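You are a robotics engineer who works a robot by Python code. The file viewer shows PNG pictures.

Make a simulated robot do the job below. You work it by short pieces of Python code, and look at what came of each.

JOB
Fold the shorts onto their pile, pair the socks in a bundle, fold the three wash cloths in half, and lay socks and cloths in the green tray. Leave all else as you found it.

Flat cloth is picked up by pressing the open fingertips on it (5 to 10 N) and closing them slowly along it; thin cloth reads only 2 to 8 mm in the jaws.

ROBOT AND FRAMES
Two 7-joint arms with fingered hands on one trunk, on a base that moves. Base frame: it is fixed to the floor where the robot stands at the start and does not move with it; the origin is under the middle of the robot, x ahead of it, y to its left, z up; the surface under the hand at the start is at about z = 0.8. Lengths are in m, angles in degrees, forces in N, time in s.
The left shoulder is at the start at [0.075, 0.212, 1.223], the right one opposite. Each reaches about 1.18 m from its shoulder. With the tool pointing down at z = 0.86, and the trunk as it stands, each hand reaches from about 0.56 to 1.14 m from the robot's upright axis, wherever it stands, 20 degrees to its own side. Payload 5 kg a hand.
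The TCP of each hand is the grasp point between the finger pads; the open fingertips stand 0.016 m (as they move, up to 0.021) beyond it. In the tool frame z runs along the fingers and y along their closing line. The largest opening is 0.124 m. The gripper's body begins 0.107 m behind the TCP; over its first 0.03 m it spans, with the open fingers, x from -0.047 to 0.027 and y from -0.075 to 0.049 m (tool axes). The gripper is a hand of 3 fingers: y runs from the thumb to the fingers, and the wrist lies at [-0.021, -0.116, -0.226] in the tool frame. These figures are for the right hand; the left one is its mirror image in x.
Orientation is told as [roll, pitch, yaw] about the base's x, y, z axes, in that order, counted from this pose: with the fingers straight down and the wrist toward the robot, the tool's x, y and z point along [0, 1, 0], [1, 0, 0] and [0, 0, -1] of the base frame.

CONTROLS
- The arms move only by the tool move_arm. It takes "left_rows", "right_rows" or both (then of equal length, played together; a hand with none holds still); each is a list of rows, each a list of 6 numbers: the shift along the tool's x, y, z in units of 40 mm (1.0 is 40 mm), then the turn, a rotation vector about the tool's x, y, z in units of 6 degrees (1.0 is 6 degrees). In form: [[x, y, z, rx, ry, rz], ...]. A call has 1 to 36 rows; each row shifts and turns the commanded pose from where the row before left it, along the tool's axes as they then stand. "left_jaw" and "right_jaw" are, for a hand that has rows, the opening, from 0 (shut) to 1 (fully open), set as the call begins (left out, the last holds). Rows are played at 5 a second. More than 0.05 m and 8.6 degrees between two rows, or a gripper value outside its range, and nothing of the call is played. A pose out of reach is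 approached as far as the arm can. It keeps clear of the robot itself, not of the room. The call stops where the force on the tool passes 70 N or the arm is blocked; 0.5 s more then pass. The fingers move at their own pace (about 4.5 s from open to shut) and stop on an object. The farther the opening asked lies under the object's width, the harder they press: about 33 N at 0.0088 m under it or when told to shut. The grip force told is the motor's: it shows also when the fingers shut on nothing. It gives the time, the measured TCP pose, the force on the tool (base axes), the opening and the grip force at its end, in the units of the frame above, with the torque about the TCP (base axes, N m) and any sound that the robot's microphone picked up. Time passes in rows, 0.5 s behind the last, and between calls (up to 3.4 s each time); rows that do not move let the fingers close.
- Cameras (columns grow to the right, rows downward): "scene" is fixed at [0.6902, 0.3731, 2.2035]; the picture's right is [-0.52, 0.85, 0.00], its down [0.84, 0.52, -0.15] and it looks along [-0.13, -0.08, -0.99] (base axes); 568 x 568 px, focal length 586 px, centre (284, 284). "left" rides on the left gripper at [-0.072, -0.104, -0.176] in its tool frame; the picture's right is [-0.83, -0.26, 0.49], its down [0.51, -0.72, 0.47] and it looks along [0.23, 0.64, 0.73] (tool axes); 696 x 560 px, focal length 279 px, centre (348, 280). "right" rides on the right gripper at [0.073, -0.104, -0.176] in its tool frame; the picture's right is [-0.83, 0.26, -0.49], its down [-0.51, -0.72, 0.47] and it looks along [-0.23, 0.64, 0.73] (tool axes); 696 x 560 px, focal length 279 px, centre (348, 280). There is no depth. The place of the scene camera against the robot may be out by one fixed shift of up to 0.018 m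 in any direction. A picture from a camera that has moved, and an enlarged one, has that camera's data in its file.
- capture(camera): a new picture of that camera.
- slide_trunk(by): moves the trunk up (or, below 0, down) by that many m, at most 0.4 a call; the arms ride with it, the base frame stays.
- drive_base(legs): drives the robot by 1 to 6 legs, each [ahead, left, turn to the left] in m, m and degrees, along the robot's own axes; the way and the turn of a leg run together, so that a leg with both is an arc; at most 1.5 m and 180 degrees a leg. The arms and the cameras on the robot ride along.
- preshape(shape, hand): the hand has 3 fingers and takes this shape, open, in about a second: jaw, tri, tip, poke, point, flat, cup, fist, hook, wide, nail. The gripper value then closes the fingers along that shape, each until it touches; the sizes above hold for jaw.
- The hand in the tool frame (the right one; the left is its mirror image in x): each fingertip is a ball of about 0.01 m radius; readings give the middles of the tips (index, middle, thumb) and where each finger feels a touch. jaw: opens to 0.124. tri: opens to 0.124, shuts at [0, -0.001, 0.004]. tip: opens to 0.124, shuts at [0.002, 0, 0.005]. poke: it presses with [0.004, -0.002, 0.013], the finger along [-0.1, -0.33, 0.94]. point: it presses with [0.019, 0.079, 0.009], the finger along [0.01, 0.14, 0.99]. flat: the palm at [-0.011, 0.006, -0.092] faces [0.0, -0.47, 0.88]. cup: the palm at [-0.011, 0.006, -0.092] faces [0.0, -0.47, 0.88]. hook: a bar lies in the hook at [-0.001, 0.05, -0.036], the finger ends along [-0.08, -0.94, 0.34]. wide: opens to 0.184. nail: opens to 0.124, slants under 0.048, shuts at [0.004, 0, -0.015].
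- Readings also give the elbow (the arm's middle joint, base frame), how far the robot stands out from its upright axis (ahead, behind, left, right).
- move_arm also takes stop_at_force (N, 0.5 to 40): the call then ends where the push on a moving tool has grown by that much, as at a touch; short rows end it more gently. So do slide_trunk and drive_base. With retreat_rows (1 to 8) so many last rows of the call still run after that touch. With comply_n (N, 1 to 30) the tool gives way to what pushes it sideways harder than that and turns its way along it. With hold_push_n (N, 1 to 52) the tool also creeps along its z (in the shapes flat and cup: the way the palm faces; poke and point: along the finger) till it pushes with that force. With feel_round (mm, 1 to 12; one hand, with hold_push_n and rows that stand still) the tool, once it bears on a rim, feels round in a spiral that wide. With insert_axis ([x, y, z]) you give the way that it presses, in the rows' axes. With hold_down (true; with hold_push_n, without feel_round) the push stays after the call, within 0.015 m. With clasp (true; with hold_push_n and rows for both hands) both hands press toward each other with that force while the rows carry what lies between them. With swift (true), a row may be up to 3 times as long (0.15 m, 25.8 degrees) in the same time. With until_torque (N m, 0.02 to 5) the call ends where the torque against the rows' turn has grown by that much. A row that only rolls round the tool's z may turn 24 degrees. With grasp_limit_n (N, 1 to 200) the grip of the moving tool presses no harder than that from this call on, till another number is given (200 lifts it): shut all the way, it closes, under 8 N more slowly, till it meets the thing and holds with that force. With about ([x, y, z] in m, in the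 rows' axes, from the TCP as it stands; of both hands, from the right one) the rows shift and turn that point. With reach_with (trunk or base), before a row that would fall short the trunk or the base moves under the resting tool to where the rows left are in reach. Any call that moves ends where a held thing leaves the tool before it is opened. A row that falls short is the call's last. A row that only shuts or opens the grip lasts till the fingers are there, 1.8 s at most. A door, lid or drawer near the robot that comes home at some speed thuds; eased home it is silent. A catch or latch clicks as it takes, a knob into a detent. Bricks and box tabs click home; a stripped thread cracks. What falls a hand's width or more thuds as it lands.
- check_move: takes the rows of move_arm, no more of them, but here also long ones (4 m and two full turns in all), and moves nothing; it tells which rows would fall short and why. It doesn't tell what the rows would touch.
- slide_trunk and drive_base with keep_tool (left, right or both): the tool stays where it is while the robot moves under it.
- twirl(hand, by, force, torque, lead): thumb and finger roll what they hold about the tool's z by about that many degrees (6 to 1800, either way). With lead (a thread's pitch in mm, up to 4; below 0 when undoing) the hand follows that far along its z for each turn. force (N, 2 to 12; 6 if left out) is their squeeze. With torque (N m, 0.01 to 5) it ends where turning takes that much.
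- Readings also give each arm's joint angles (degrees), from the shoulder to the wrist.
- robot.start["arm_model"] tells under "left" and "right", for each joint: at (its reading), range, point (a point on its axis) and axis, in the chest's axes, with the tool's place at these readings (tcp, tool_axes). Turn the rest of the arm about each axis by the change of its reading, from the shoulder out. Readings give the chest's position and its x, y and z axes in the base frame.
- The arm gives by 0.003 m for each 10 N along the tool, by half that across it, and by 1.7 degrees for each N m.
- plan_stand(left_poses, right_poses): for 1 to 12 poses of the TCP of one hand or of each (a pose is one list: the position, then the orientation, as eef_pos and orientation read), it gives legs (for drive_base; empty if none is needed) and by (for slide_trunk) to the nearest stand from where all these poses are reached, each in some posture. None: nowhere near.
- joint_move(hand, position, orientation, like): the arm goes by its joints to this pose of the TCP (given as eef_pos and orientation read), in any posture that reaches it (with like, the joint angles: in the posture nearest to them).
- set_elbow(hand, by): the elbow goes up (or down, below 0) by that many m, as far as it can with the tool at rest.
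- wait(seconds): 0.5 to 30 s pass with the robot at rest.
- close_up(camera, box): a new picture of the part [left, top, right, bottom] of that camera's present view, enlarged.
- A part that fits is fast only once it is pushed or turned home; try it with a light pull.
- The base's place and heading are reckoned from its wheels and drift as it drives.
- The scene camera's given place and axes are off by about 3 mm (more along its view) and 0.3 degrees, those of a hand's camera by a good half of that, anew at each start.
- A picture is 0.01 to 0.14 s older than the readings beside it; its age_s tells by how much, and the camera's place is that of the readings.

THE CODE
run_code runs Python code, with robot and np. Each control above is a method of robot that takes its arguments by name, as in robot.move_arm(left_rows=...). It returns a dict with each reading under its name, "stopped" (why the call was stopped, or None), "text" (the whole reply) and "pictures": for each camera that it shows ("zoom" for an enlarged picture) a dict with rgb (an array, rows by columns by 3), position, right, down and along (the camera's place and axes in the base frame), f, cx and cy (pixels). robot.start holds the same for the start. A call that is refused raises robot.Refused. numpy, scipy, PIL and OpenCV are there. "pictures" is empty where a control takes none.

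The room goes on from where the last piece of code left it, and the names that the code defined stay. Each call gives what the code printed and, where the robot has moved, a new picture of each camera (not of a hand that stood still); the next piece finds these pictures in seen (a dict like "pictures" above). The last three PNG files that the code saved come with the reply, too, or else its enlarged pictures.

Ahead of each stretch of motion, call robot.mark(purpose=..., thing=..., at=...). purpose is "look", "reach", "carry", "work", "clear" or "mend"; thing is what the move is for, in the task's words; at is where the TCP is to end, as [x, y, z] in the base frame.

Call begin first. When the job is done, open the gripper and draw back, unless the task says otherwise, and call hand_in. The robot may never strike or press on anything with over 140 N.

Request:
begin()

```text
The code runs in /workdir/runs/start0.
t: 0.0
left_eef_pos: [0.5249, 0.5696, 0.9642]
left_orientation: [0.0, 0.2, 0.2]
left_wrist_force: [0.0, 0.0, 0.0]
left_wrist_torque: [0.0, 0.0, 0.0]
left_width: 0.1236
left_finger_force: 0.0
left_shape: jaw
left_fingertips: [[-0.0084, 0.0711, 0.0041], [0.0163, 0.0712, 0.0048], [-0.0002, -0.0721, 0.0019]]
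left_joint angles: [14.0, 52.9, 39.0, 122.5, 61.6, -87.5, 6.4]
left_elbow: [0.0349, 0.607, 0.9539]
right_eef_pos: [0.6444, 0.0148, 0.9309]
right_orientation: [-0.1, 0.0, -0.3]
right_wrist_force: [0.0, 0.0, 0.0]
right_wrist_torque: [0.0, 0.0, 0.0]
right_width: 0.1236
right_finger_force: 0.1
right_shape: jaw
right_fingertips: [[0.0081, 0.0705, 0.0035], [-0.0159, 0.0721, 0.0052], [0.0004, -0.0724, 0.0018]]
right_joint angles: [97.1, 32.3, -76.0, 123.1, 38.7, -97.7, 81.1]
right_elbow: [0.4719, -0.438, 1.0768]
trunk travel left (down, up): [-0.418, 0.146]
robot x, y, heading: [-0.0029, -0.002, 0.2]
stands out: [0.74, 0.26, 0.69, 0.52]
chest position: [0.0577, 0.0001, 1.2326]
chest axes: [[0.8794, 0.0, -0.4761], [0.0, 1.0, 0.0], [0.4761, 0.0, 0.8794]]
at 0 s; pictures: scene, right, left
```

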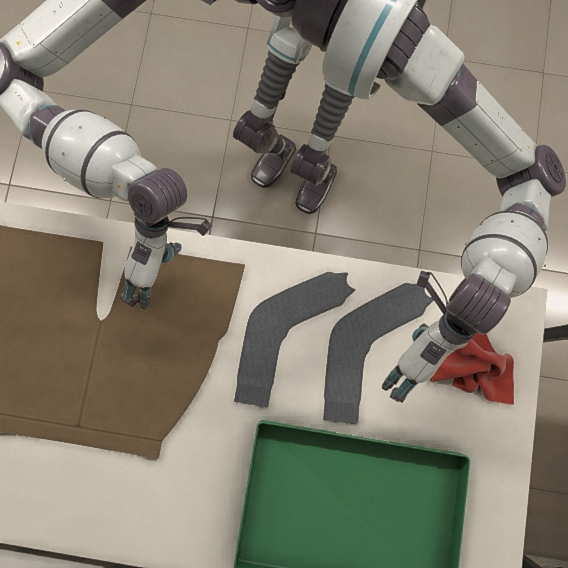

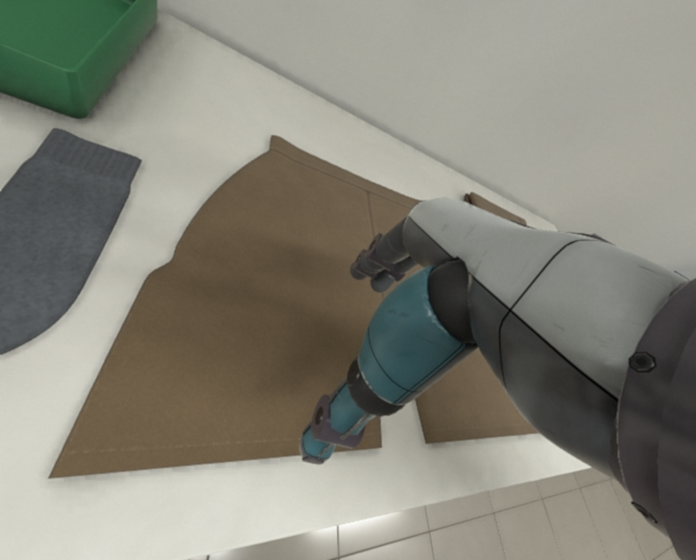

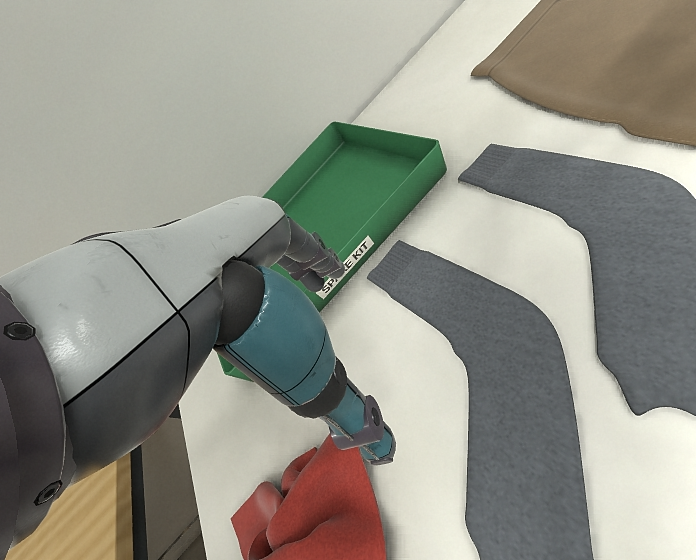

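```python
import numpy as np, json
from PIL import Image
s=robot.start
print(s.keys())
for k,v in s['pictures'].items():
    print(k,{a:(b if a!='rgb' else b.shape) for a,b in v.items()})
print(s['arm_model'])
print(s.get('text'))
r=robot.close_up(camera='scene',box=[380,260,568,448])
print(r['text'])
print([m for m in dir(robot) if not m.startswith('_')])
```

```text
dict_keys(['stopped', 'text', 't', 'left_eef_pos', 'left_orientation', 'left_wrist_force', 'left_wrist_torque', 'left_width', 'left_finger_force', 'left_shape', 'left_fingertips', 'left_joint angles', 'left_elbow', 'right_eef_pos', 'right_orientation', 'right_wrist_force', 'right_wrist_torque', 'right_width', 'right_finger_force', 'right_shape', 'right_fingertips', 'right_joint angles', 'right_elbow', 'trunk travel left (down, up)', 'robot x, y, heading', 'stands out', 'chest position', 'chest axes', 'pictures', 'arm_model'])
scene {'position': array([0.6902, 0.3731, 2.2035]), 'right': array([-0.522,  0.853,  0.   ]), 'down': array([ 0.843 ,  0.5159, -0.1522]), 'along': array([-0.1298, -0.0794, -0.9884]), 'f': 586.4, 'cx': 284.0, 'cy': 284.0, 'age_s': 0.114, 'rgb': (568, 568, 3)}
right {'position': array([0.5404, 0.0886, 1.1058]), 'right': array([ 0.2587, -0.8309,  0.4925]), 'down': array([-0.7246, -0.5042, -0.4699]), 'along': array([ 0.6388, -0.2352, -0.7326]), 'f': 279.2, 'cx': 348.0, 'cy': 280.0, 'age_s': 0.045, 'rgb': (560, 696, 3)}
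left {'position': array([0.4214, 0.4968, 1.1408]), 'right': array([-0.26  , -0.831 , -0.4917]), 'down': array([-0.7256,  0.5042, -0.4683]), 'along': array([ 0.6371,  0.2349, -0.7341]), 'f': 279.2, 'cx': 348.0, 'cy': 280.0, 'age_s': 0.045, 'rgb': (560, 696, 3)}
{'left': {'at': [13.97, 52.95, 39.03, 122.5, 61.55, -87.52, 6.41], 'range': [[-66.0, 170.0], [-23.0, 147.0], [-147.0, 147.0], [2.0, 144.0], [-164.0, 164.0], [-115.0, 115.0], [-172.0, 172.0]], 'point': [[0.02, 0.1279, 0.0], [0.02, 0.2117, 0.0], [0.0409, 0.3263, -0.0839], [0.1123, 0.6072, -0.2555], [0.1932, 0.6233, -0.1353], [0.33, 0.5907, 0.1301], [0.3799, 0.5907, 0.107]], 'axis': [[0.0, -1.0, 0.0], [0.9704, 0.0, 0.2414], [-0.1454, -0.7981, 0.5847], [0.7608, -0.468, -0.4496], [-0.4553, 0.1087, -0.8837], [-0.0442, -0.9941, -0.0995], [-0.9081, -0.0015, 0.4187]], 'slides': [False, False, False, False, False, False, False], 'tcp': [0.5387, 0.5696, -0.0138], 'tool_axes': [[-0.0026, 1.0, -0.0019], [0.8809, 0.0031, 0.4732], [0.4733, -0.0004, -0.8809]]}, 'right': {'at': [97.09, 32.28, -76.0, 123.12, 38.66, -97.74, 81.07], 'range': [[-66.0, 170.0], [-23.0, 147.0], [-147.0, 147.0], [2.0, 144.0], [-164.0, 164.0], [-115.0, 115.0], [-172.0, 172.0]], 'point': [[0.02, -0.128, 0.0], [0.02, -0.2117, 0.0], [0.1404, -0.2884, 0.015], [0.4387, -0.4378, 0.0609], [0.466, -0.2994, 0.0979], [0.4502, -0.0055, 0.1573], [0.5002, -0.0058, 0.1343]], 'axis': [[0.0, -1.0, 0.0], [0.1235, 0.0, -0.9923], [0.8389, -0.5341, 0.1044], [-0.2481, -0.2045, 0.9469], [-0.0526, 0.9789, 0.1976], [0.4105, -0.1592, 0.8978], [0.9091, -0.0046, -0.4165]], 'slides': [False, False, False, False, False, False, False], 'tcp': [0.6594, 0.0149, 0.0139], 'tool_axes': [[0.0058, 1.0, 0.0017], [0.8797, -0.0059, 0.4754], [0.4754, -0.0013, -0.8798]]}}
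t: 0.0
left_eef_pos: [0.5249, 0.5696, 0.9642]
left_orientation: [0.0, 0.2, 0.2]
left_wrist_force: [0.0, 0.0, 0.0]
left_wrist_torque: [0.0, 0.0, 0.0]
left_width: 0.1236
left_finger_force: 0.0
left_shape: jaw
left_fingertips: [[-0.0084, 0.0711, 0.0041], [0.0163, 0.0712, 0.0048], [-0.0002, -0.0721, 0.0019]]
left_joint angles: [14.0, 52.9, 39.0, 122.5, 61.6, -87.5, 6.4]
left_elbow: [0.0349, 0.607, 0.9539]
right_eef_pos: [0.6444, 0.0148, 0.9309]
right_orientation: [-0.1, 0.0, -0.3]
right_wrist_force: [0.0, 0.0, 0.0]
right_wrist_torque: [0.0, 0.0, 0.0]
right_width: 0.1236
right_finger_force: 0.1
right_shape: jaw
right_fingertips: [[0.0081, 0.0705, 0.0035], [-0.0159, 0.0721, 0.0052], [0.0004, -0.0724, 0.0018]]
right_joint angles: [97.1, 32.3, -76.0, 123.1, 38.7, -97.7, 81.1]
right_elbow: [0.4719, -0.438, 1.0768]
trunk travel left (down, up): [-0.418, 0.146]
robot x, y, heading: [-0.0029, -0.002, 0.2]
stands out: [0.74, 0.26, 0.69, 0.52]
chest position: [0.0577, 0.0001, 1.2326]
chest axes: [[0.8794, 0.0, -0.4761], [0.0, 1.0, 0.0], [0.4761, 0.0, 0.8794]]
3.02 times; it has an f, cx and cy of its own
['Refused', 'start']
at 0 s; pictures: 002_zoom.png
```

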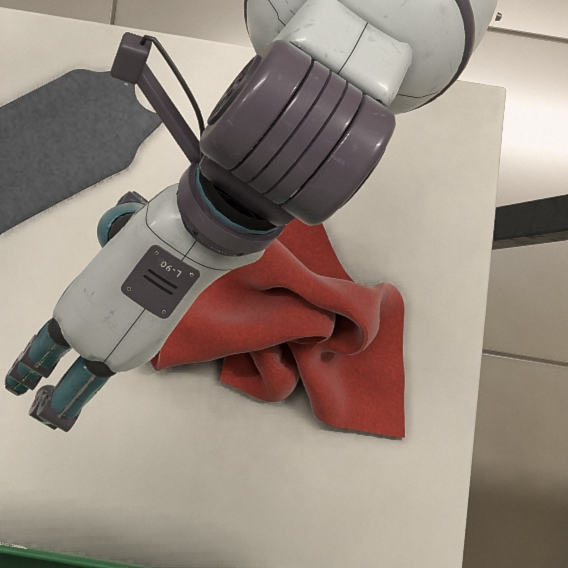

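```python
import cv2
from scipy.spatial.transform import Rotation as Rot
def ray(p,u,v):
    d=np.array(p['along'])+np.array(p['right'])*(u-p['cx'])/p['f']+np.array(p['down'])*(v-p['cy'])/p['f']
    return np.array(p['position']),d
def px2w(p,u,v,z=0.8):
    o,d=ray(p,u,v); return o+d*(z-o[2])/d[2]
def w2px(p,X):
    X=np.array(X,float)-np.array(p['position'])
    a=X@np.array(p['along'])
    return np.stack([p['cx']+p['f']*(X@np.array(p['right']))/a,p['cy']+p['f']*(X@np.array(p['down']))/a],-1)
def ortho(p,xr=(0.2,1.5),yr=(-0.9,1.1),z=0.8,res=0.002,grid=0.1,name=None):
    # picture: up = +x, left = +y
    xs=np.arange(xr[1],xr[0],-res); ys=np.arange(yr[1],yr[0],-res)
    Y,X=np.meshgrid(ys,xs)
    P=np.stack([X,Y,np.full_like(X,z)],-1)
    a=(P-np.array(p['position']))@np.array(p['along'])
    uv=w2px(p,P).astype(np.float32)
    uv[a<0.02]=-10
    im=cv2.remap(np.ascontiguousarray(p['rgb']),uv[...,0]-0.5,uv[...,1]-0.5,cv2.INTER_CUBIC)
    if grid:
        ov=im.copy()
        for x in np.arange(np.ceil(xr[0]/grid)*grid,xr[1],grid):
            r=int(round((xr[1]-x)/res)); cv2.line(ov,(0,r),(im.shape[1],r),(255,255,0),1)
        for y in np.arange(np.ceil(yr[0]/grid)*grid,yr[1],grid):
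            c=int(round((yr[1]-y)/res)); cv2.line(ov,(c,0),(c,im.shape[0]),(255,255,0),1)
        im=cv2.addWeighted(ov,0.3,im,0.7,0)
        for x in np.arange(np.ceil(xr[0]/grid)*grid,xr[1],grid):
            r=int(round((xr[1]-x)/res)); cv2.putText(im,'%.2f'%x,(2,r-2),0,0.38,(0,0,255),1)
        for y in np.arange(np.ceil(yr[0]/grid)*grid,yr[1],grid):
            c=int(round((yr[1]-y)/res)); cv2.putText(im,'%.2f'%y,(c+1,11),0,0.38,(0,0,255),1)
    if name: Image.fromarray(im).save(name)
    return im
P0=s['pictures']
for k in ['scene','right','left']:
    ortho(P0[k],name=f'o_{k}.png')
```

```text
at 0 s; pictures: o_scene.png, o_right.png, o_left.png
```

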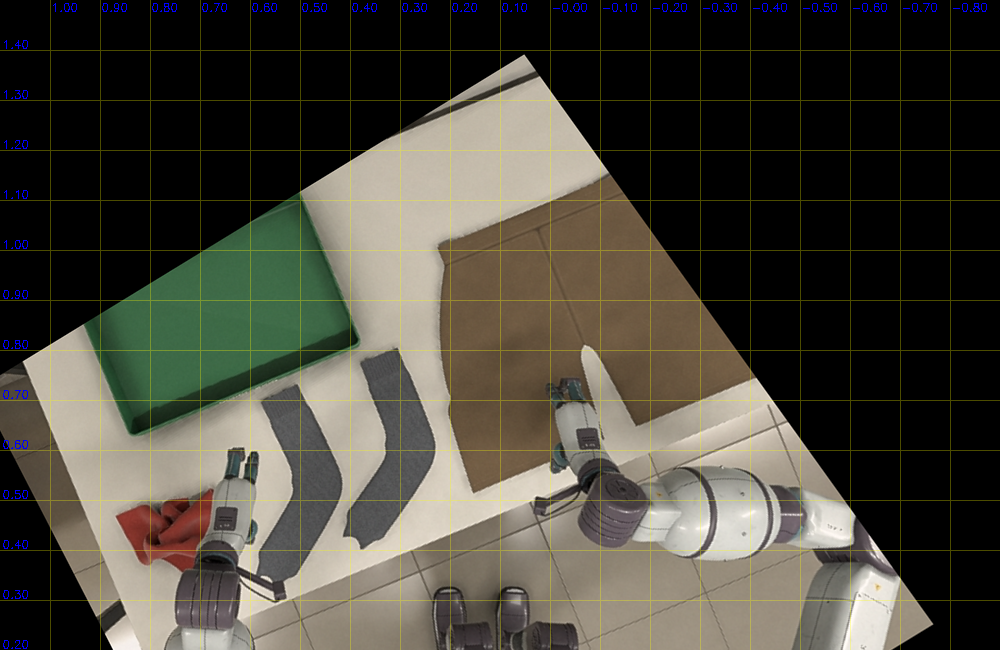

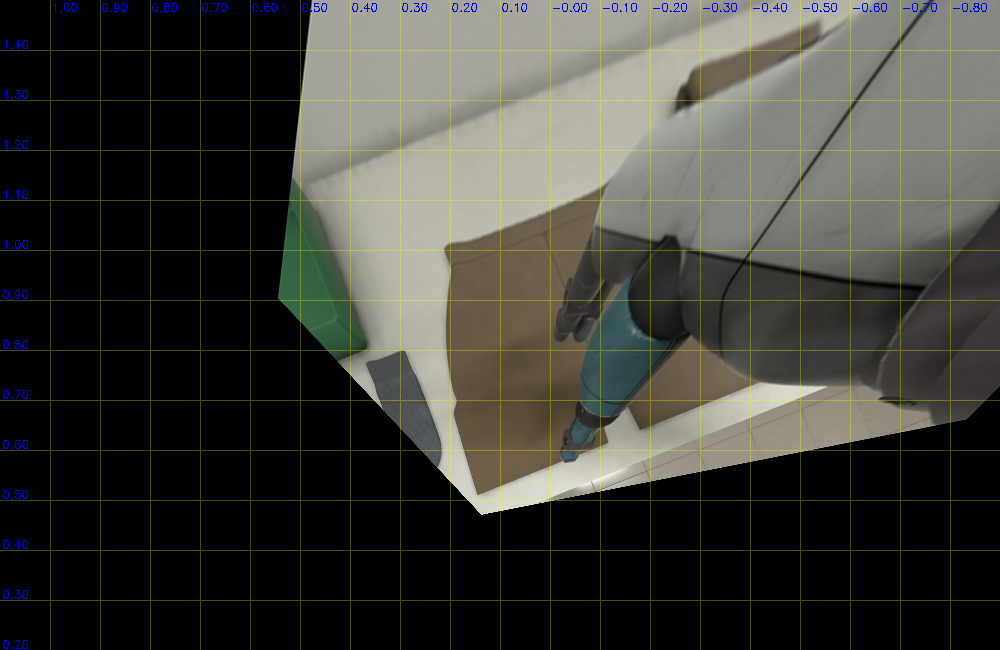

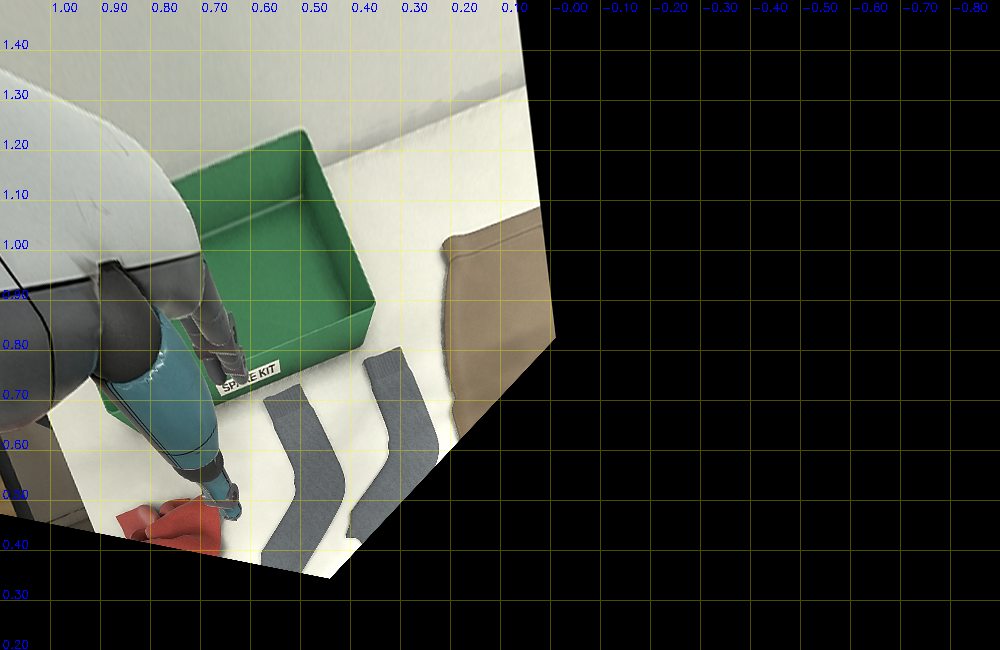

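```python
r1=robot.close_up(camera='scene',box=[425,320,525,420])
r2=robot.close_up(camera='left',box=[200,400,400,560])
r3=robot.close_up(camera='right',box=[430,160,630,300])
```

```text
at 0 s; pictures: 003_zoom.png, 004_zoom.png, 005_zoom.png
```

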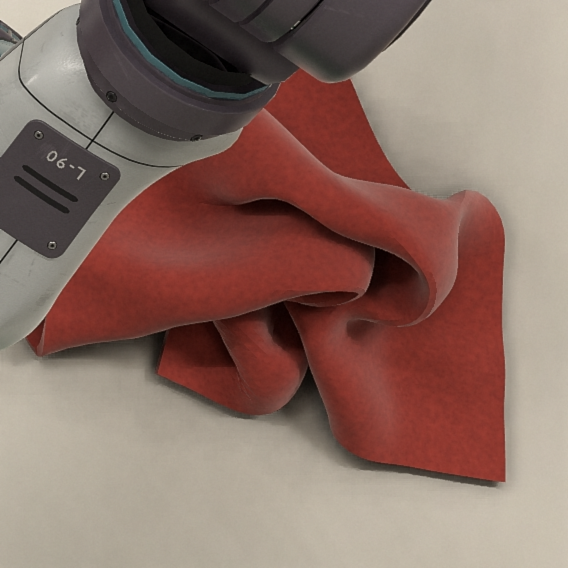

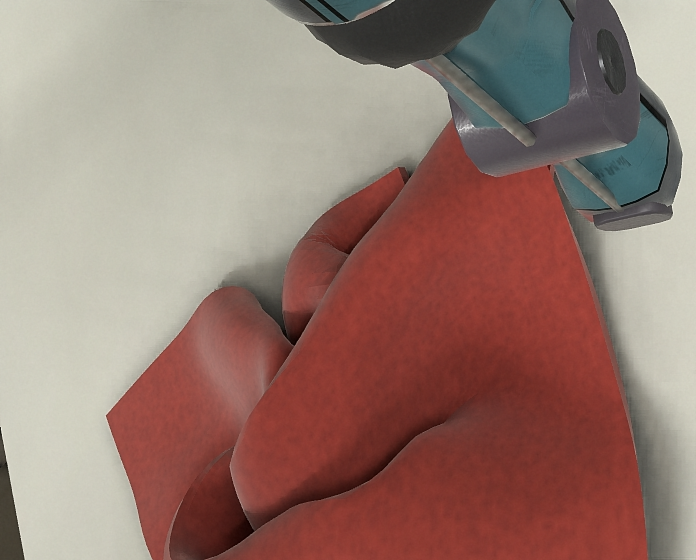

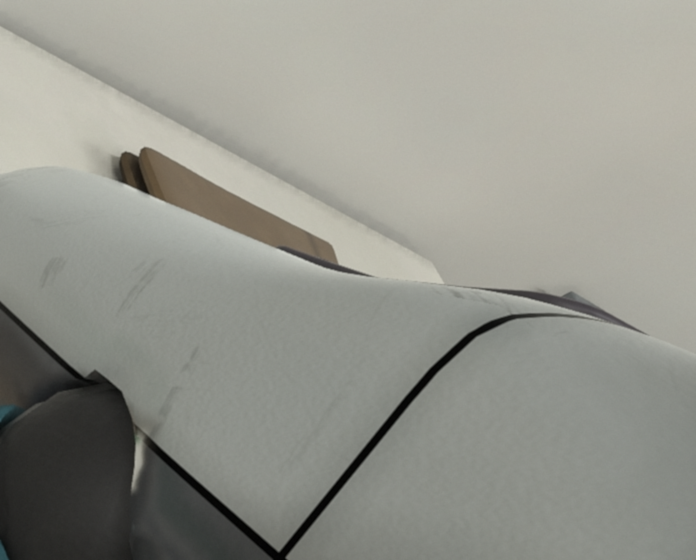

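```python
r1=robot.close_up(camera='scene',box=[400,200,568,568])
r2=robot.close_up(camera='left',box=[0,330,280,560])
r3=robot.close_up(camera='right',box=[380,330,696,560])
```

```text
at 0 s; pictures: 006_zoom.png, 007_zoom.png, 008_zoom.png
```

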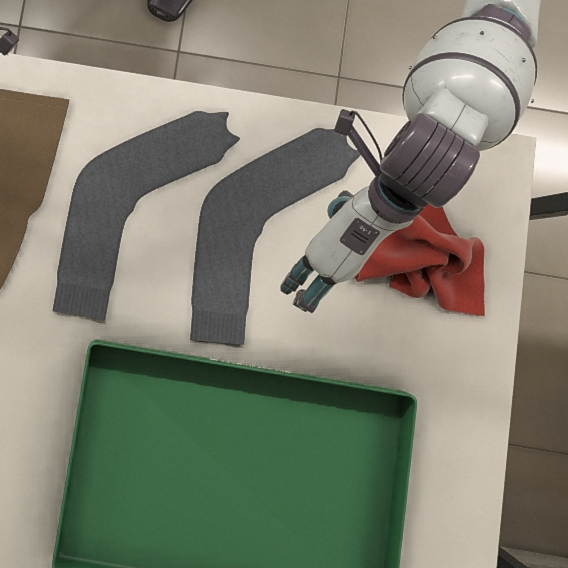

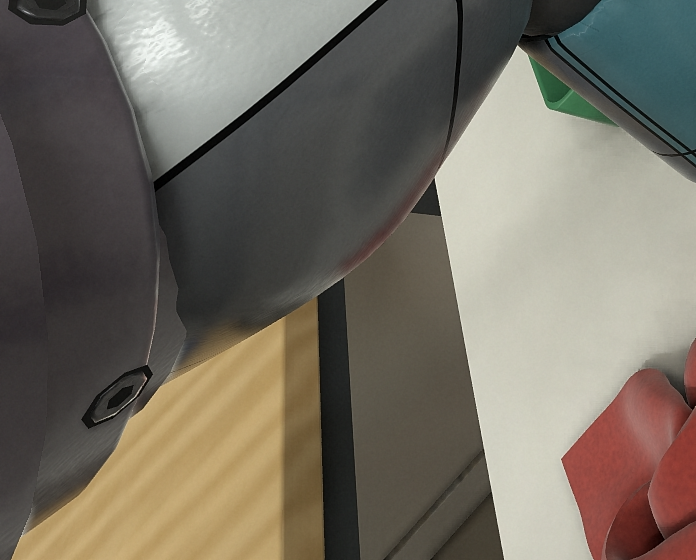

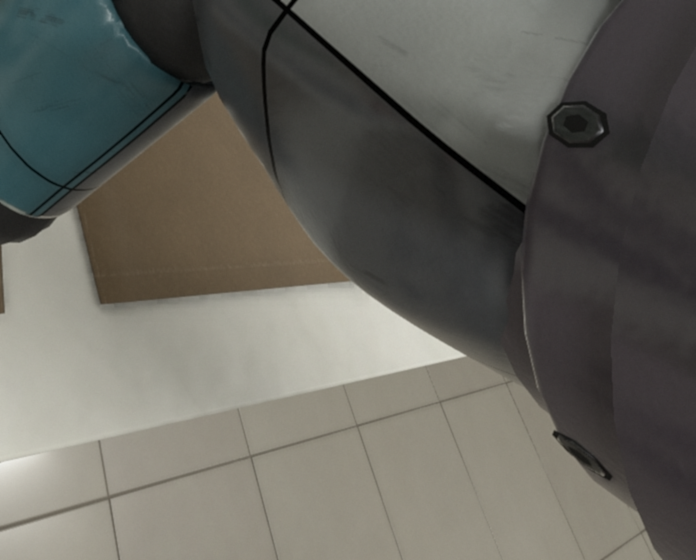

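```python
sc=P0['scene']
a=px2w(sc,3,203); b=px2w(sc,546,290)
print(a,b,np.degrees(np.arctan2(-(b-a)[0],(b-a)[1])))
r=robot.close_up(camera='scene',box=[0,150,284,434]); z1=r['pictures']['zoom']
r=robot.close_up(camera='scene',box=[0,284,284,568]); z2=r['pictures']['zoom']
TH=np.radians(22.0)
def setTH(t):
    global TH,U,V,RT
    TH=np.radians(t); U=np.array([np.cos(TH),np.sin(TH),0]); V=np.array([-np.sin(TH),np.cos(TH),0]); RT=np.stack([U,V,[0,0,1]],1)
setTH(22)
def T2W(p): return np.array(p,float)@RT.T
def W2T(p): return np.array(p,float)@RT
def pxT(p,u,v,z=0.8): return W2T(px2w(p,u,v,z))
def orthoT(p,xr=(0.3,1.35),yr=(-1.2,0.8),z=0.8,res=0.002,grid=0.1,name=None):
    q=dict(p)
    for k in ['position','right','down','along']: q[k]=W2T(p[k])
    return ortho(q,xr,yr,z,res,grid,name)
orthoT(sc,name='o.png')
for uv in [(262,185),(305,212)]: print('toe',px2w(sc,*uv,z=0.03))
```

```text
[ 0.69585161 -0.43851702  0.8       ] [0.18775233 0.80833693 0.8       ] 22.171143851579554
toe [ 0.12004663 -0.0750533   0.03      ]
toe [0.12537099 0.12162457 0.03      ]
at 0 s; pictures: o.png
```

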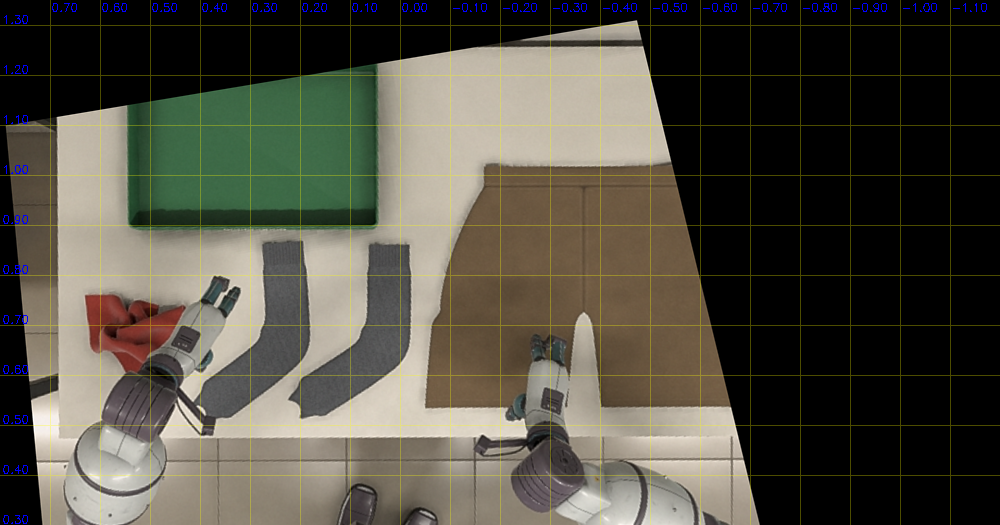

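```python
setTH(22.1)
r1=robot.close_up(camera='left',box=[450,30,696,230])
r2=robot.close_up(camera='right',box=[20,380,200,520])
r3=robot.close_up(camera='left',box=[540,300,696,440])
for uv in [(467,194),(470,192),(524,219),(527,225)]:
    print([np.round(pxT(P0['right'],*uv,z=z),3) for z in (0.8,0.82,0.84)])
```

```text
[array([ 1.131, -0.743,  0.8  ]), array([ 1.092, -0.702,  0.82 ]), array([ 1.053, -0.661,  0.84 ])]
[array([ 1.149, -0.764,  0.8  ]), array([ 1.109, -0.722,  0.82 ]), array([ 1.069, -0.68 ,  0.84 ])]
[array([ 1.152, -1.042,  0.8  ]), array([ 1.112, -0.982,  0.82 ]), array([ 1.071, -0.922,  0.84 ])]
[array([ 1.125, -1.041,  0.8  ]), array([ 1.086, -0.981,  0.82 ]), array([ 1.047, -0.921,  0.84 ])]
at 0 s; pictures: 011_zoom.png, 012_zoom.png, 013_zoom.png
```

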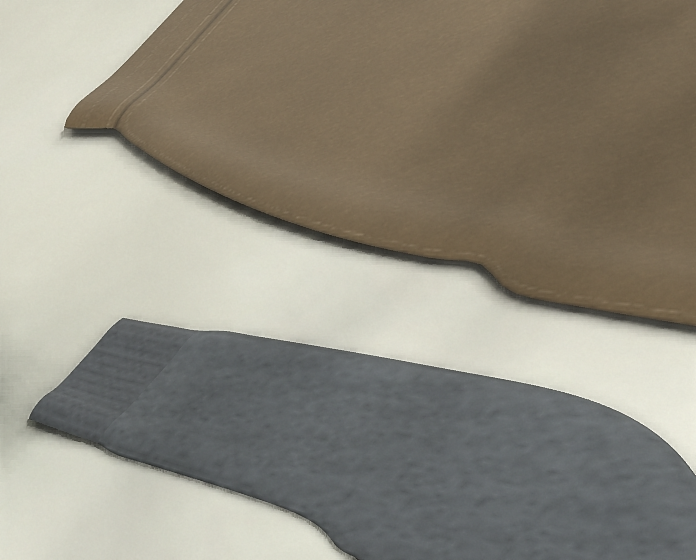

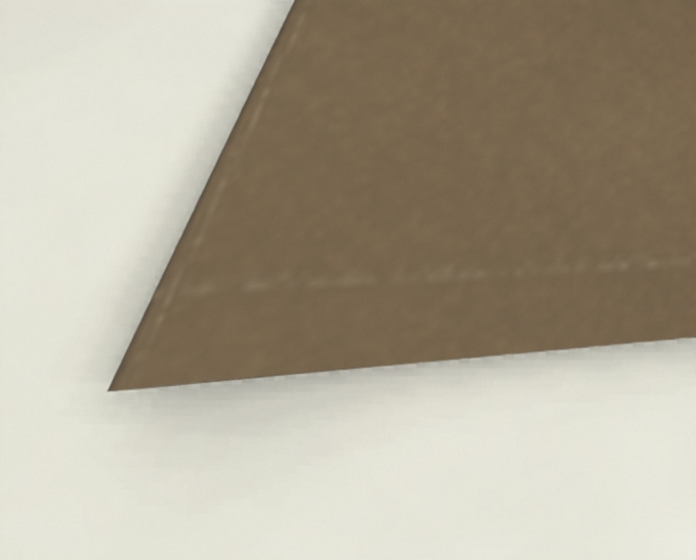

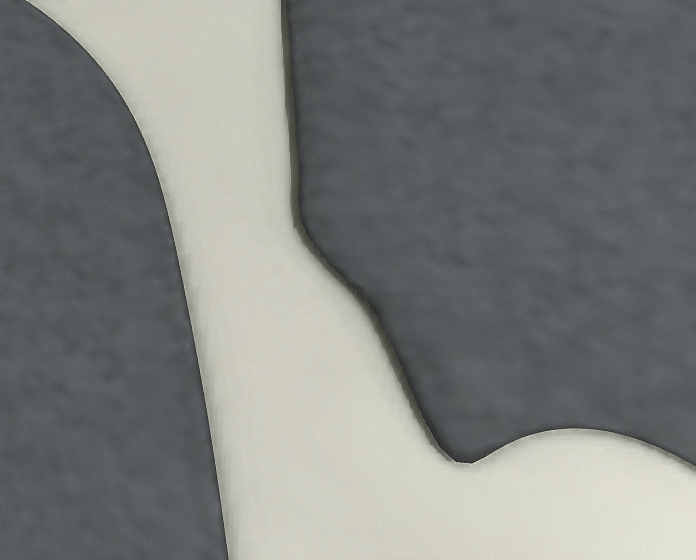

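```python
from scipy.spatial.transform import Slerp
from scipy.interpolate import PchipInterpolator
R0=np.array([[0,1,0],[1,0,0],[0,0,-1.]]).T
def ori2R(o): return Rot.from_euler('xyz',o,degrees=True).as_matrix()@R0
def R2ori(R): return Rot.from_matrix(R@R0.T).as_euler('xyz',degrees=True)
ST={'r':s}
def upd(r):
    if 'left_eef_pos' in r: ST['r']=r
    return r
def cur(h):
    r=ST['r']; return np.array(r[h+'_eef_pos'],float),ori2R(r[h+'_orientation'])
def PT(p,o=(0,0,0)):
    "pose given in the table frame -> base frame"
    return T2W(p),RT@ori2R(o)
def curT(h):
    p,R=cur(h); return W2T(p),R2ori(RT.T@R)
def rows_from(start,poses):
    p,R=start; rows=[]
    for q,Q in poses:
        d=R.T@(q-p)/0.04; w=Rot.from_matrix(R.T@Q).as_rotvec(degrees=True)/6
        rows.append([float(x) for x in list(d)+list(w)]); p,R=q,Q
    return rows
def show(r=None,keys=('eef','wrist_force','width','finger_force')):
    r=r or ST['r']
    print('t',r.get('t'),'stopped:',r.get('stopped'))
    for h in ('left','right'):
        p=W2T(r[h+'_eef_pos']); o=R2ori(RT.T@ori2R(r[h+'_orientation']))
        print(h,'T',np.round(p,4),np.round(o,1),'F',np.round(W2T(r[h+'_wrist_force']),1),'w',r[h+'_width'],'grip',r[h+'_finger_force'],'q',r[h+'_joint angles'],'elbow',np.round(W2T(r[h+'_elbow']),2))
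    x,y,hd=r['robot x, y, heading']; print('base T',np.round(W2T([x,y,0])[:2],3),round(hd-np.degrees(TH),1),'chest',np.round(W2T(r['chest position']),3))
    for line in r['text'].split('\n'):
        k=line.split(':')[0]
        if k not in r and not line.startswith('at '): print('>>',line)
        elif any(w in k for w in ('touch','sound','feel','mean')): print('>>',line)
def virt(stand,pose):
    "pose (base frame) as seen from a stand (u,v,heading in table frame), put at the robot's present stand"
    x,y,hd=ST['r']['robot x, y, heading']
    Rs=RT@Rot.from_euler('z',stand[2],degrees=True).as_matrix(); ps=T2W([stand[0],stand[1],0])
    Rc=Rot.from_euler('z',hd,degrees=True).as_matrix(); pc=np.array([x,y,0])
    p,R=pose
    return Rc@Rs.T@(p-ps)+pc, Rc@Rs.T@R
def chk(L=None,Rr=None,stand=None):
    kw={}
    if L: kw['left_rows']=rows_from(cur('left'),[virt(stand,p) if stand else p for p in L])
    if Rr: kw['right_rows']=rows_from(cur('right'),[virt(stand,p) if stand else p for p in Rr])
    try:
        r=robot.check_move(**kw); return r['text']
    except robot.Refused as e: return 'refused '+str(e)
show()
print(chk([PT((0.56,-0.08,0.9)),PT((0.56,-0.08,0.81)),PT((0.56,-0.37,1.05)),PT((0.56,-0.66,0.82))],
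          [PT((1.0,-0.19,0.9)),PT((1.0,-0.19,0.81)),PT((1.0,-0.37,0.98)),PT((1.0,-0.55,0.82))],stand=(0,-0.5,0)))
```

```text
t 0.0 stopped: None
left T [0.7006 0.3303 0.9642] [ -0.    0.2 -21.9] F [0. 0. 0.] w 0.1236 grip 0.0 q [14.0, 52.9, 39.0, 122.5, 61.6, -87.5, 6.4] elbow [0.26 0.55 0.95]
right T [ 0.6026 -0.2287  0.9309] [ -0.1   0.  -22.4] F [0. 0. 0.] w 0.1236 grip 0.1 q [97.1, 32.3, -76.0, 123.1, 38.7, -97.7, 81.1] elbow [ 0.27 -0.58  1.08]
base T [-0.003 -0.001] -21.9 chest [ 0.053 -0.022  1.233]
right hand would fall short: row 1, 2, 3 (row 1: joint 2 at its end (1 is at the shoulder); short by 0.033 m and 0.0 degrees; another posture of the arm reaches the last pose; with reach_with the robot looks for a place from which the rows are in reach)
left fingertips at the last pose, as now bent (base frame): [[0.628, -0.169, 0.816], [0.628, -0.144, 0.815], [0.485, -0.16, 0.818]]
right fingertips at the last pose, as now bent (base frame): [[1.068, -0.039, 0.816], [1.069, -0.064, 0.815], [0.925, -0.049, 0.818]]
at 0 s; pictures: scene
```

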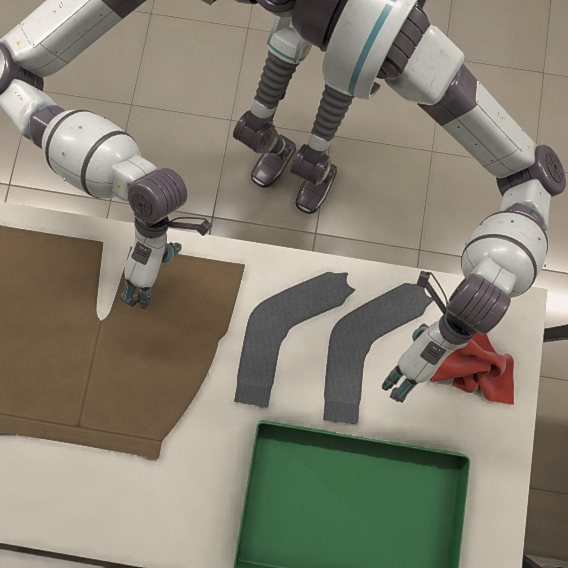

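```python
def short(t): return ' | '.join(l for l in t.split('\n') if 'fingertips' not in l)
print(short(chk([PT((0.7,-0.37,0.9))],[PT((0.7,-0.37,0.9))],stand=(0,-0.37,0))))
def foldpath(u,v0,v1,yaw,tilt=0,n=6,hk=0.9):
    c=(v0+v1)/2; r=(v0-v1)/2
    P=[PT((u,v0,0.92),(0,0,yaw))]
    for a in np.linspace(0,np.pi,n+1):
        R=Rot.from_euler('x',-tilt*a/np.pi,degrees=True).as_matrix()@ori2R((0,0,yaw))
        P.append((T2W((u,c+r*np.cos(a),0.815+hk*abs(r)*np.sin(a))),RT@R))
    return P
import time
t0=time.time()
for stand in [(0.1,-0.6,30),(0.1,-0.7,40),(0.15,-0.7,45),(0.1,-0.5,30),(0.15,-0.8,45)]:
  for yl,yr in [(0,0),(0,30),(-30,30)]:
    print(stand,yl,yr,short(chk(foldpath(0.57,-0.08,-0.656,yl),foldpath(0.99,-0.19,-0.546,yr),stand=stand)))
for stand in [(0.1,-0.15,-30),(0.1,-0.05,-40),(0.15,-0.05,-45)]:
  for yl,yr in [(0,0),(-30,0),(-30,30)]:
    print(stand,yl,yr,short(chk(foldpath(0.99,-0.19,-0.546,yl),foldpath(0.57,-0.08,-0.656,yr),stand=stand)))
print(time.time()-t0)
```

```text
left hand would fall short: row 1 (row 1: the arm would meet the other arm; short by 0.117 m and 0.0 degrees; the last pose is in reach with the trunk moved by -0.1 m; with reach_with the robot looks for a place from which the rows are in reach)
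(0.1, -0.6, 30) 0 0 every row is in reach
(0.1, -0.6, 30) 0 30 every row is in reach
(0.1, -0.6, 30) -30 30 every row is in reach
(0.1, -0.7, 40) 0 0 every row is in reach
(0.1, -0.7, 40) 0 30 every row is in reach
(0.1, -0.7, 40) -30 30 every row is in reach
(0.15, -0.7, 45) 0 0 every row is in reach
(0.15, -0.7, 45) 0 30 every row is in reach
(0.15, -0.7, 45) -30 30 every row is in reach
(0.1, -0.5, 30) 0 0 every row is in reach
(0.1, -0.5, 30) 0 30 every row is in reach
(0.1, -0.5, 30) -30 30 every row is in reach
(0.15, -0.8, 45) 0 0 every row is in reach
(0.15, -0.8, 45) 0 30 every row is in reach
(0.15, -0.8, 45) -30 30 every row is in reach
(0.1, -0.15, -30) 0 0 every row is in reach
(0.1, -0.15, -30) -30 0 every row is in reach
(0.1, -0.15, -30) -30 30 every row is in reach
(0.1, -0.05, -40) 0 0 every row is in reach
(0.1, -0.05, -40) -30 0 every row is in reach
(0.1, -0.05, -40) -30 30 every row is in reach
(0.15, -0.05, -45) 0 0 every row is in reach
(0.15, -0.05, -45) -30 0 every row is in reach
(0.15, -0.05, -45) -30 30 every row is in reach
3.984174966812134
at 0 s; pictures: scene
```

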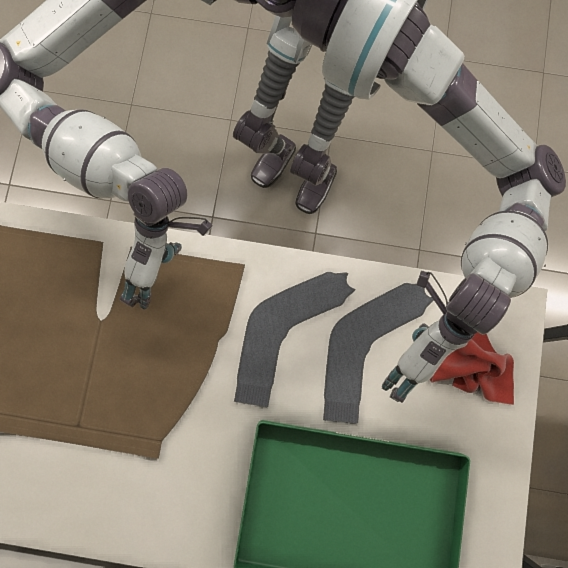

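```python
for stand in [(0,0,-22),(0.05,-0.15,-22),(0.08,-0.2,-22),(0.1,-0.2,-30),(0.1,-0.25,-25),(0.1,-0.15,-30),(0.1,-0.1,-35)]:
  for tilt in [0,-45,-60]:
    print(stand,tilt,short(chk(foldpath(0.96,-0.18,-0.556,0,tilt),foldpath(0.60,-0.075,-0.66,0,tilt),stand=stand))[:230])
```

```text
(0, 0, -22) 0 left hand would fall short: row 7, 8 (row 7: the arm is stretched; short by 0.089 m and 0.0 degrees; no clear posture reaches the last pose from here; it does with the base 0.1 m ahead and 0.0 to the left and the trunk moved by -0
(0, 0, -22) -45 left hand would fall short: row 6, 7, 8 (row 6: the arm is stretched; short by 0.09 m and 7.0 degrees; no clear posture reaches the last pose from here; it does with the base 0.3 m ahead and 0.0 to the left and the trunk moved by 
(0, 0, -22) -60 left hand would fall short: row 5, 6, 7, 8 (row 5: the arm is stretched; short by 0.014 m and 1.0 degrees; no clear posture reaches the last pose from here; it does with the base 0.212 m ahead and -0.212 to the left and the trunk 
(0.05, -0.15, -22) 0 every row is in reach
(0.05, -0.15, -22) -45 left hand would fall short: row 7, 8 (row 7: the arm is stretched; short by 0.016 m and 1.0 degrees; the last pose is in reach with the trunk moved by -0.25 m; with reach_with the robot looks for a place from which the rows are in
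(0.05, -0.15, -22) -60 left hand would fall short: row 7, 8 (row 7: the arm is stretched; short by 0.05 m and 5.0 degrees; the last pose is in reach with the trunk moved by -0.35 m; with reach_with the robot looks for a place from which the rows are in 
(0.08, -0.2, -22) 0 every row is in reach
(0.08, -0.2, -22) -45 left hand would fall short: row 8 (row 8: joint 2 at its end (1 is at the shoulder); short by 0.018 m and 1.0 degrees; the last pose is in reach with the trunk moved by -0.1 m; with reach_with the robot looks for a place from whic
(0.08, -0.2, -22) -60 left hand would fall short: row 8 (row 8: joint 2 at its end (1 is at the shoulder); short by 0.072 m and 8.0 degrees; the last pose is in reach with the trunk moved by -0.2 m; with reach_with the robot looks for a place from whic
(0.1, -0.2, -30) 0 every row is in reach
(0.1, -0.2, -30) -45 every row is in reach
(0.1, -0.2, -30) -60 left hand would fall short: row 8 (row 8: the arm is stretched; short by 0.013 m and 1.0 degrees; the last pose is in reach with the trunk moved by -0.1 m; with reach_with the robot looks for a place from which the rows are in rea
(0.1, -0.25, -25) 0 every row is in reach
(0.1, -0.25, -25) -45 every row is in reach
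(0.1, -0.25, -25) -60 every row is in reach
(0.1, -0.15, -30) 0 every row is in reach
(0.1, -0.15, -30) -45 left hand would fall short: row 8 (row 8: the arm is stretched; short by 0.008 m and 1.0 degrees; the last pose is in reach with the trunk moved by -0.1 m; with reach_with the robot looks for a place from which the rows are in rea
(0.1, -0.15, -30) -60 left hand would fall short: row 8 (row 8: the arm is stretched; short by 0.063 m and 7.0 degrees; the last pose is in reach with the trunk moved by -0.15 m; with reach_with the robot looks for a place from which the rows are in re
(0.1, -0.1, -35) 0 every row is in reach
(0.1, -0.1, -35) -45 left hand would fall short: row 8 (row 8: the arm is stretched; short by 0.035 m and 2.0 degrees; the last pose is in reach with the trunk moved by -0.1 m; with reach_with the robot looks for a place from which the rows are in rea
(0.1, -0.1, -35) -60 left hand would fall short: row 8 (row 8: the arm is stretched; short by 0.089 m and 10.0 degrees; the last pose is in reach with the trunk moved by -0.2 m; with reach_with the robot looks for a place from which the rows are in re
at 0 s; pictures: scene
```

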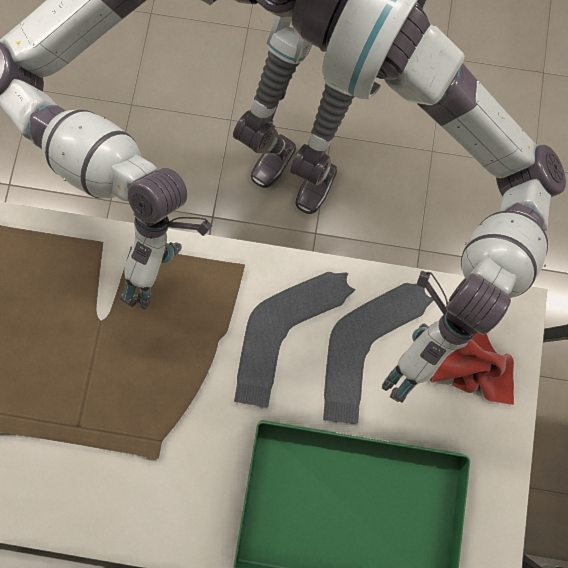

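```python
def tri(obs):
    A=np.zeros((3,3));b=np.zeros(3)
    for p,u,v in obs:
        o,d=ray(p,u,v); d/=np.linalg.norm(d); M=np.eye(3)-np.outer(d,d); A+=M;b+=M@o
    X=np.linalg.solve(A,b)
    return W2T(X),[np.round(w2px(p,X)-[u,v],1) for p,u,v in obs]
r=robot.close_up(camera='scene',box=[0,200,284,484]); zs=r['pictures']['zoom']; Z0=zs
a=orthoT(zs,xr=(0.48,1.08),yr=(-0.7,0.1),res=0.001,grid=0.05,z=0.803,name='a.png')
b=orthoT(P0['right'],xr=(0.48,1.08),yr=(-0.7,0.1),res=0.001,grid=0.05,z=0.803,name='b.png')
c=orthoT(P0['left'],xr=(0.48,1.08),yr=(-0.4,0.4),res=0.001,grid=0.05,z=0.803,name='c.png')
```

```text
at 0 s; pictures: a.png, b.png, c.png
```

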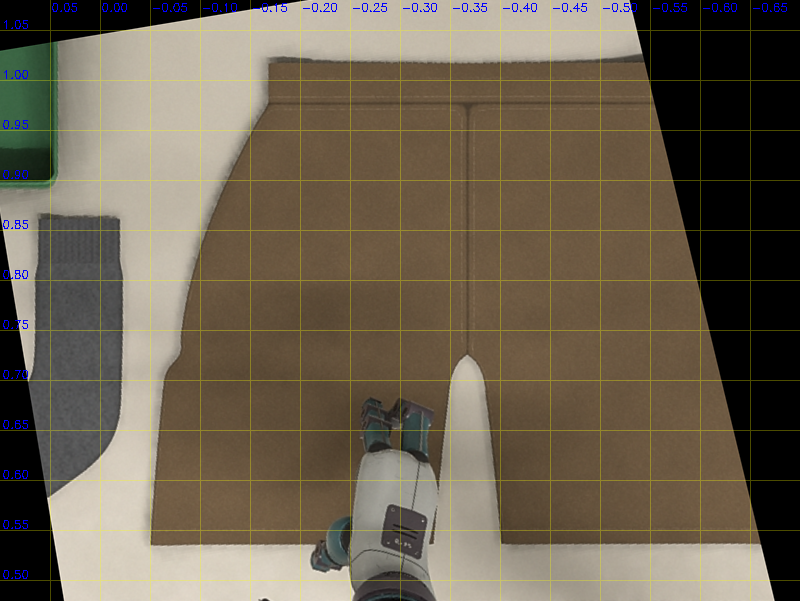

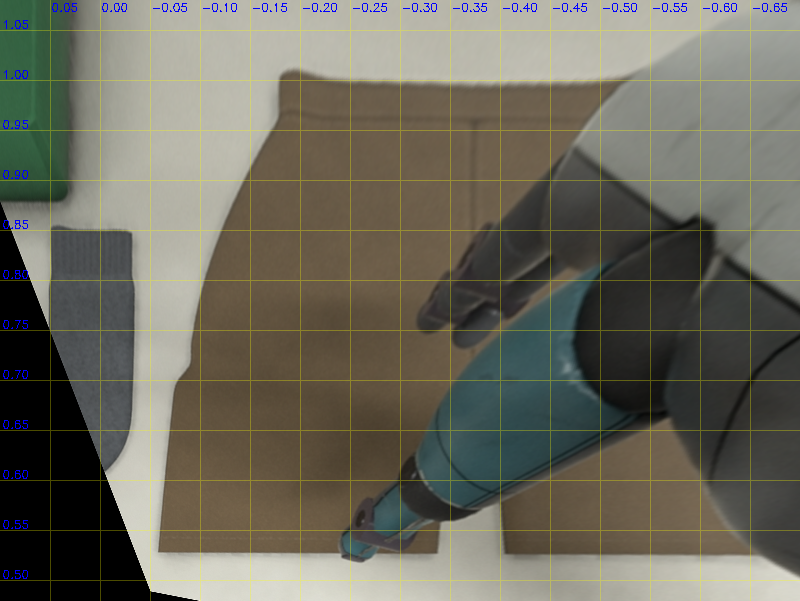

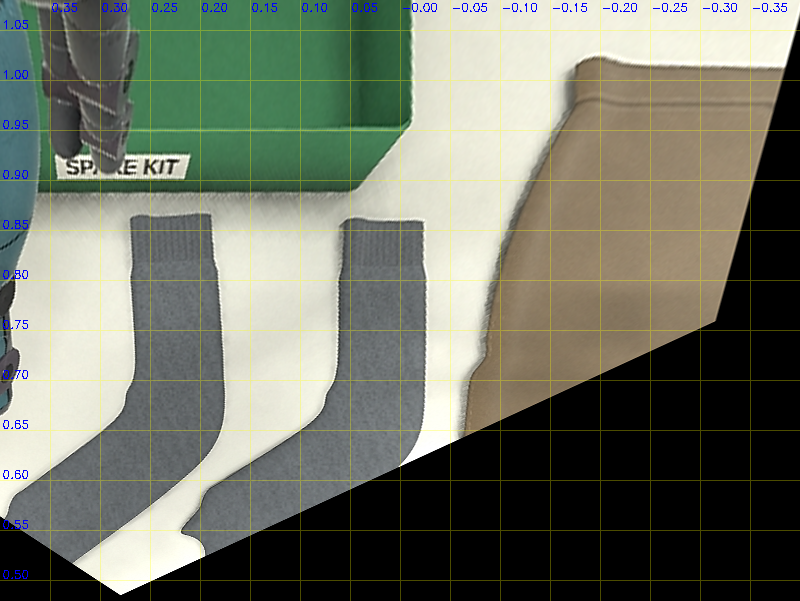

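```python
def leg_to(u,v,hd):
    x,y,h=ST['r']['robot x, y, heading']
    t=T2W([u,v,0])[:2]-[x,y]; dh=hd+np.degrees(TH)-h
    return t,h,dh
def drive_to(u,v,hd,**kw):
    t,h,dh=leg_to(u,v,hd)
    # a leg with way and turn is an arc: chord = sinc * R(h+dh/2) * [ahead,left]
    a=np.radians(h+dh/2); k=np.sinc(np.radians(dh)/2/np.pi)
    l=np.array([[np.cos(a),np.sin(a)],[-np.sin(a),np.cos(a)]])@t/k
    return upd(robot.drive_base(legs=[[float(l[0]),float(l[1]),float(dh)]],**kw))
def mark(purpose,thing,atT): robot.mark(purpose=purpose,thing=thing,at=[float(x) for x in T2W(atT)])
mark('reach','shorts',(0.97,-0.18,0.82))
r=drive_to(0.10,-0.25,-25); show()
```

```text
t 2.4 stopped: None
left T [0.8167 0.0514 0.9641] [ -0.1   0.1 -24.8] F [ 0.1  0.1 -0.2] w 0.1236 grip 0.1 q [14.0, 53.0, 39.0, 122.5, 61.6, -87.5, 6.4] elbow [0.39 0.29 0.96]
right T [ 0.6902 -0.5018  0.9315] [ -0.1   0.  -25.3] F [-0.  -0.1 -0.1] w 0.1236 grip 0.0 q [97.1, 32.3, -76.0, 123.1, 38.7, -97.7, 81.1] elbow [ 0.34 -0.84  1.08]
base T [ 0.102 -0.242] -25.2 chest [ 0.152 -0.267  1.233]
at 2 s; pictures: scene, right, left
```

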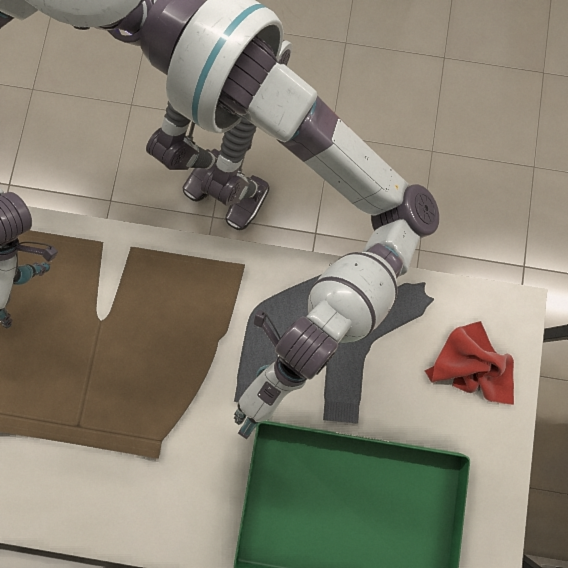

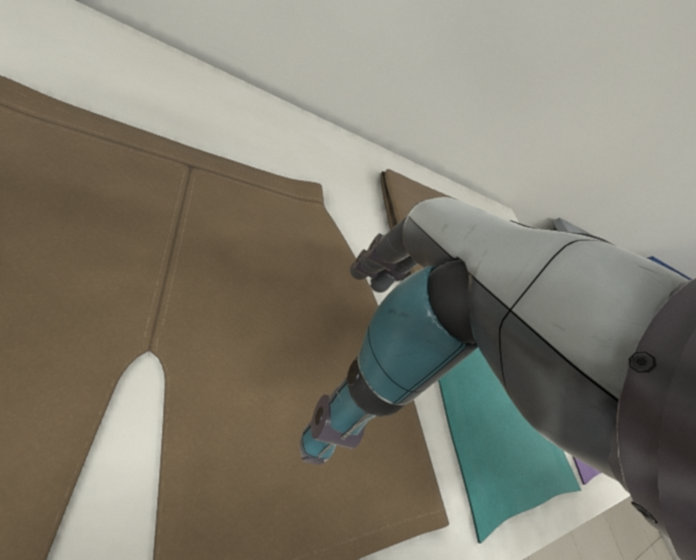

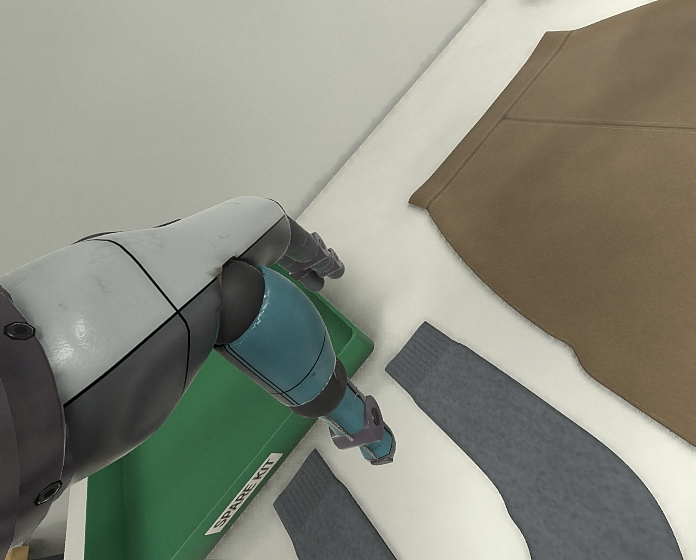

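```python
P1=dict(seen)
b=orthoT(P1['right'],xr=(0.4,1.35),yr=(-1.5,-0.1),res=0.0015,grid=0.1,z=0.803,name='b.png')
c=orthoT(P1['left'],xr=(0.48,1.3),yr=(-0.8,0.4),res=0.0012,grid=0.05,z=0.803,name='c.png')
r=robot.close_up(camera='right',box=[360,140,696,410]); Image.fromarray(r['pictures']['zoom']['rgb']).save('a.png')
```

```text
at 2 s; pictures: b.png, c.png, a.png
```

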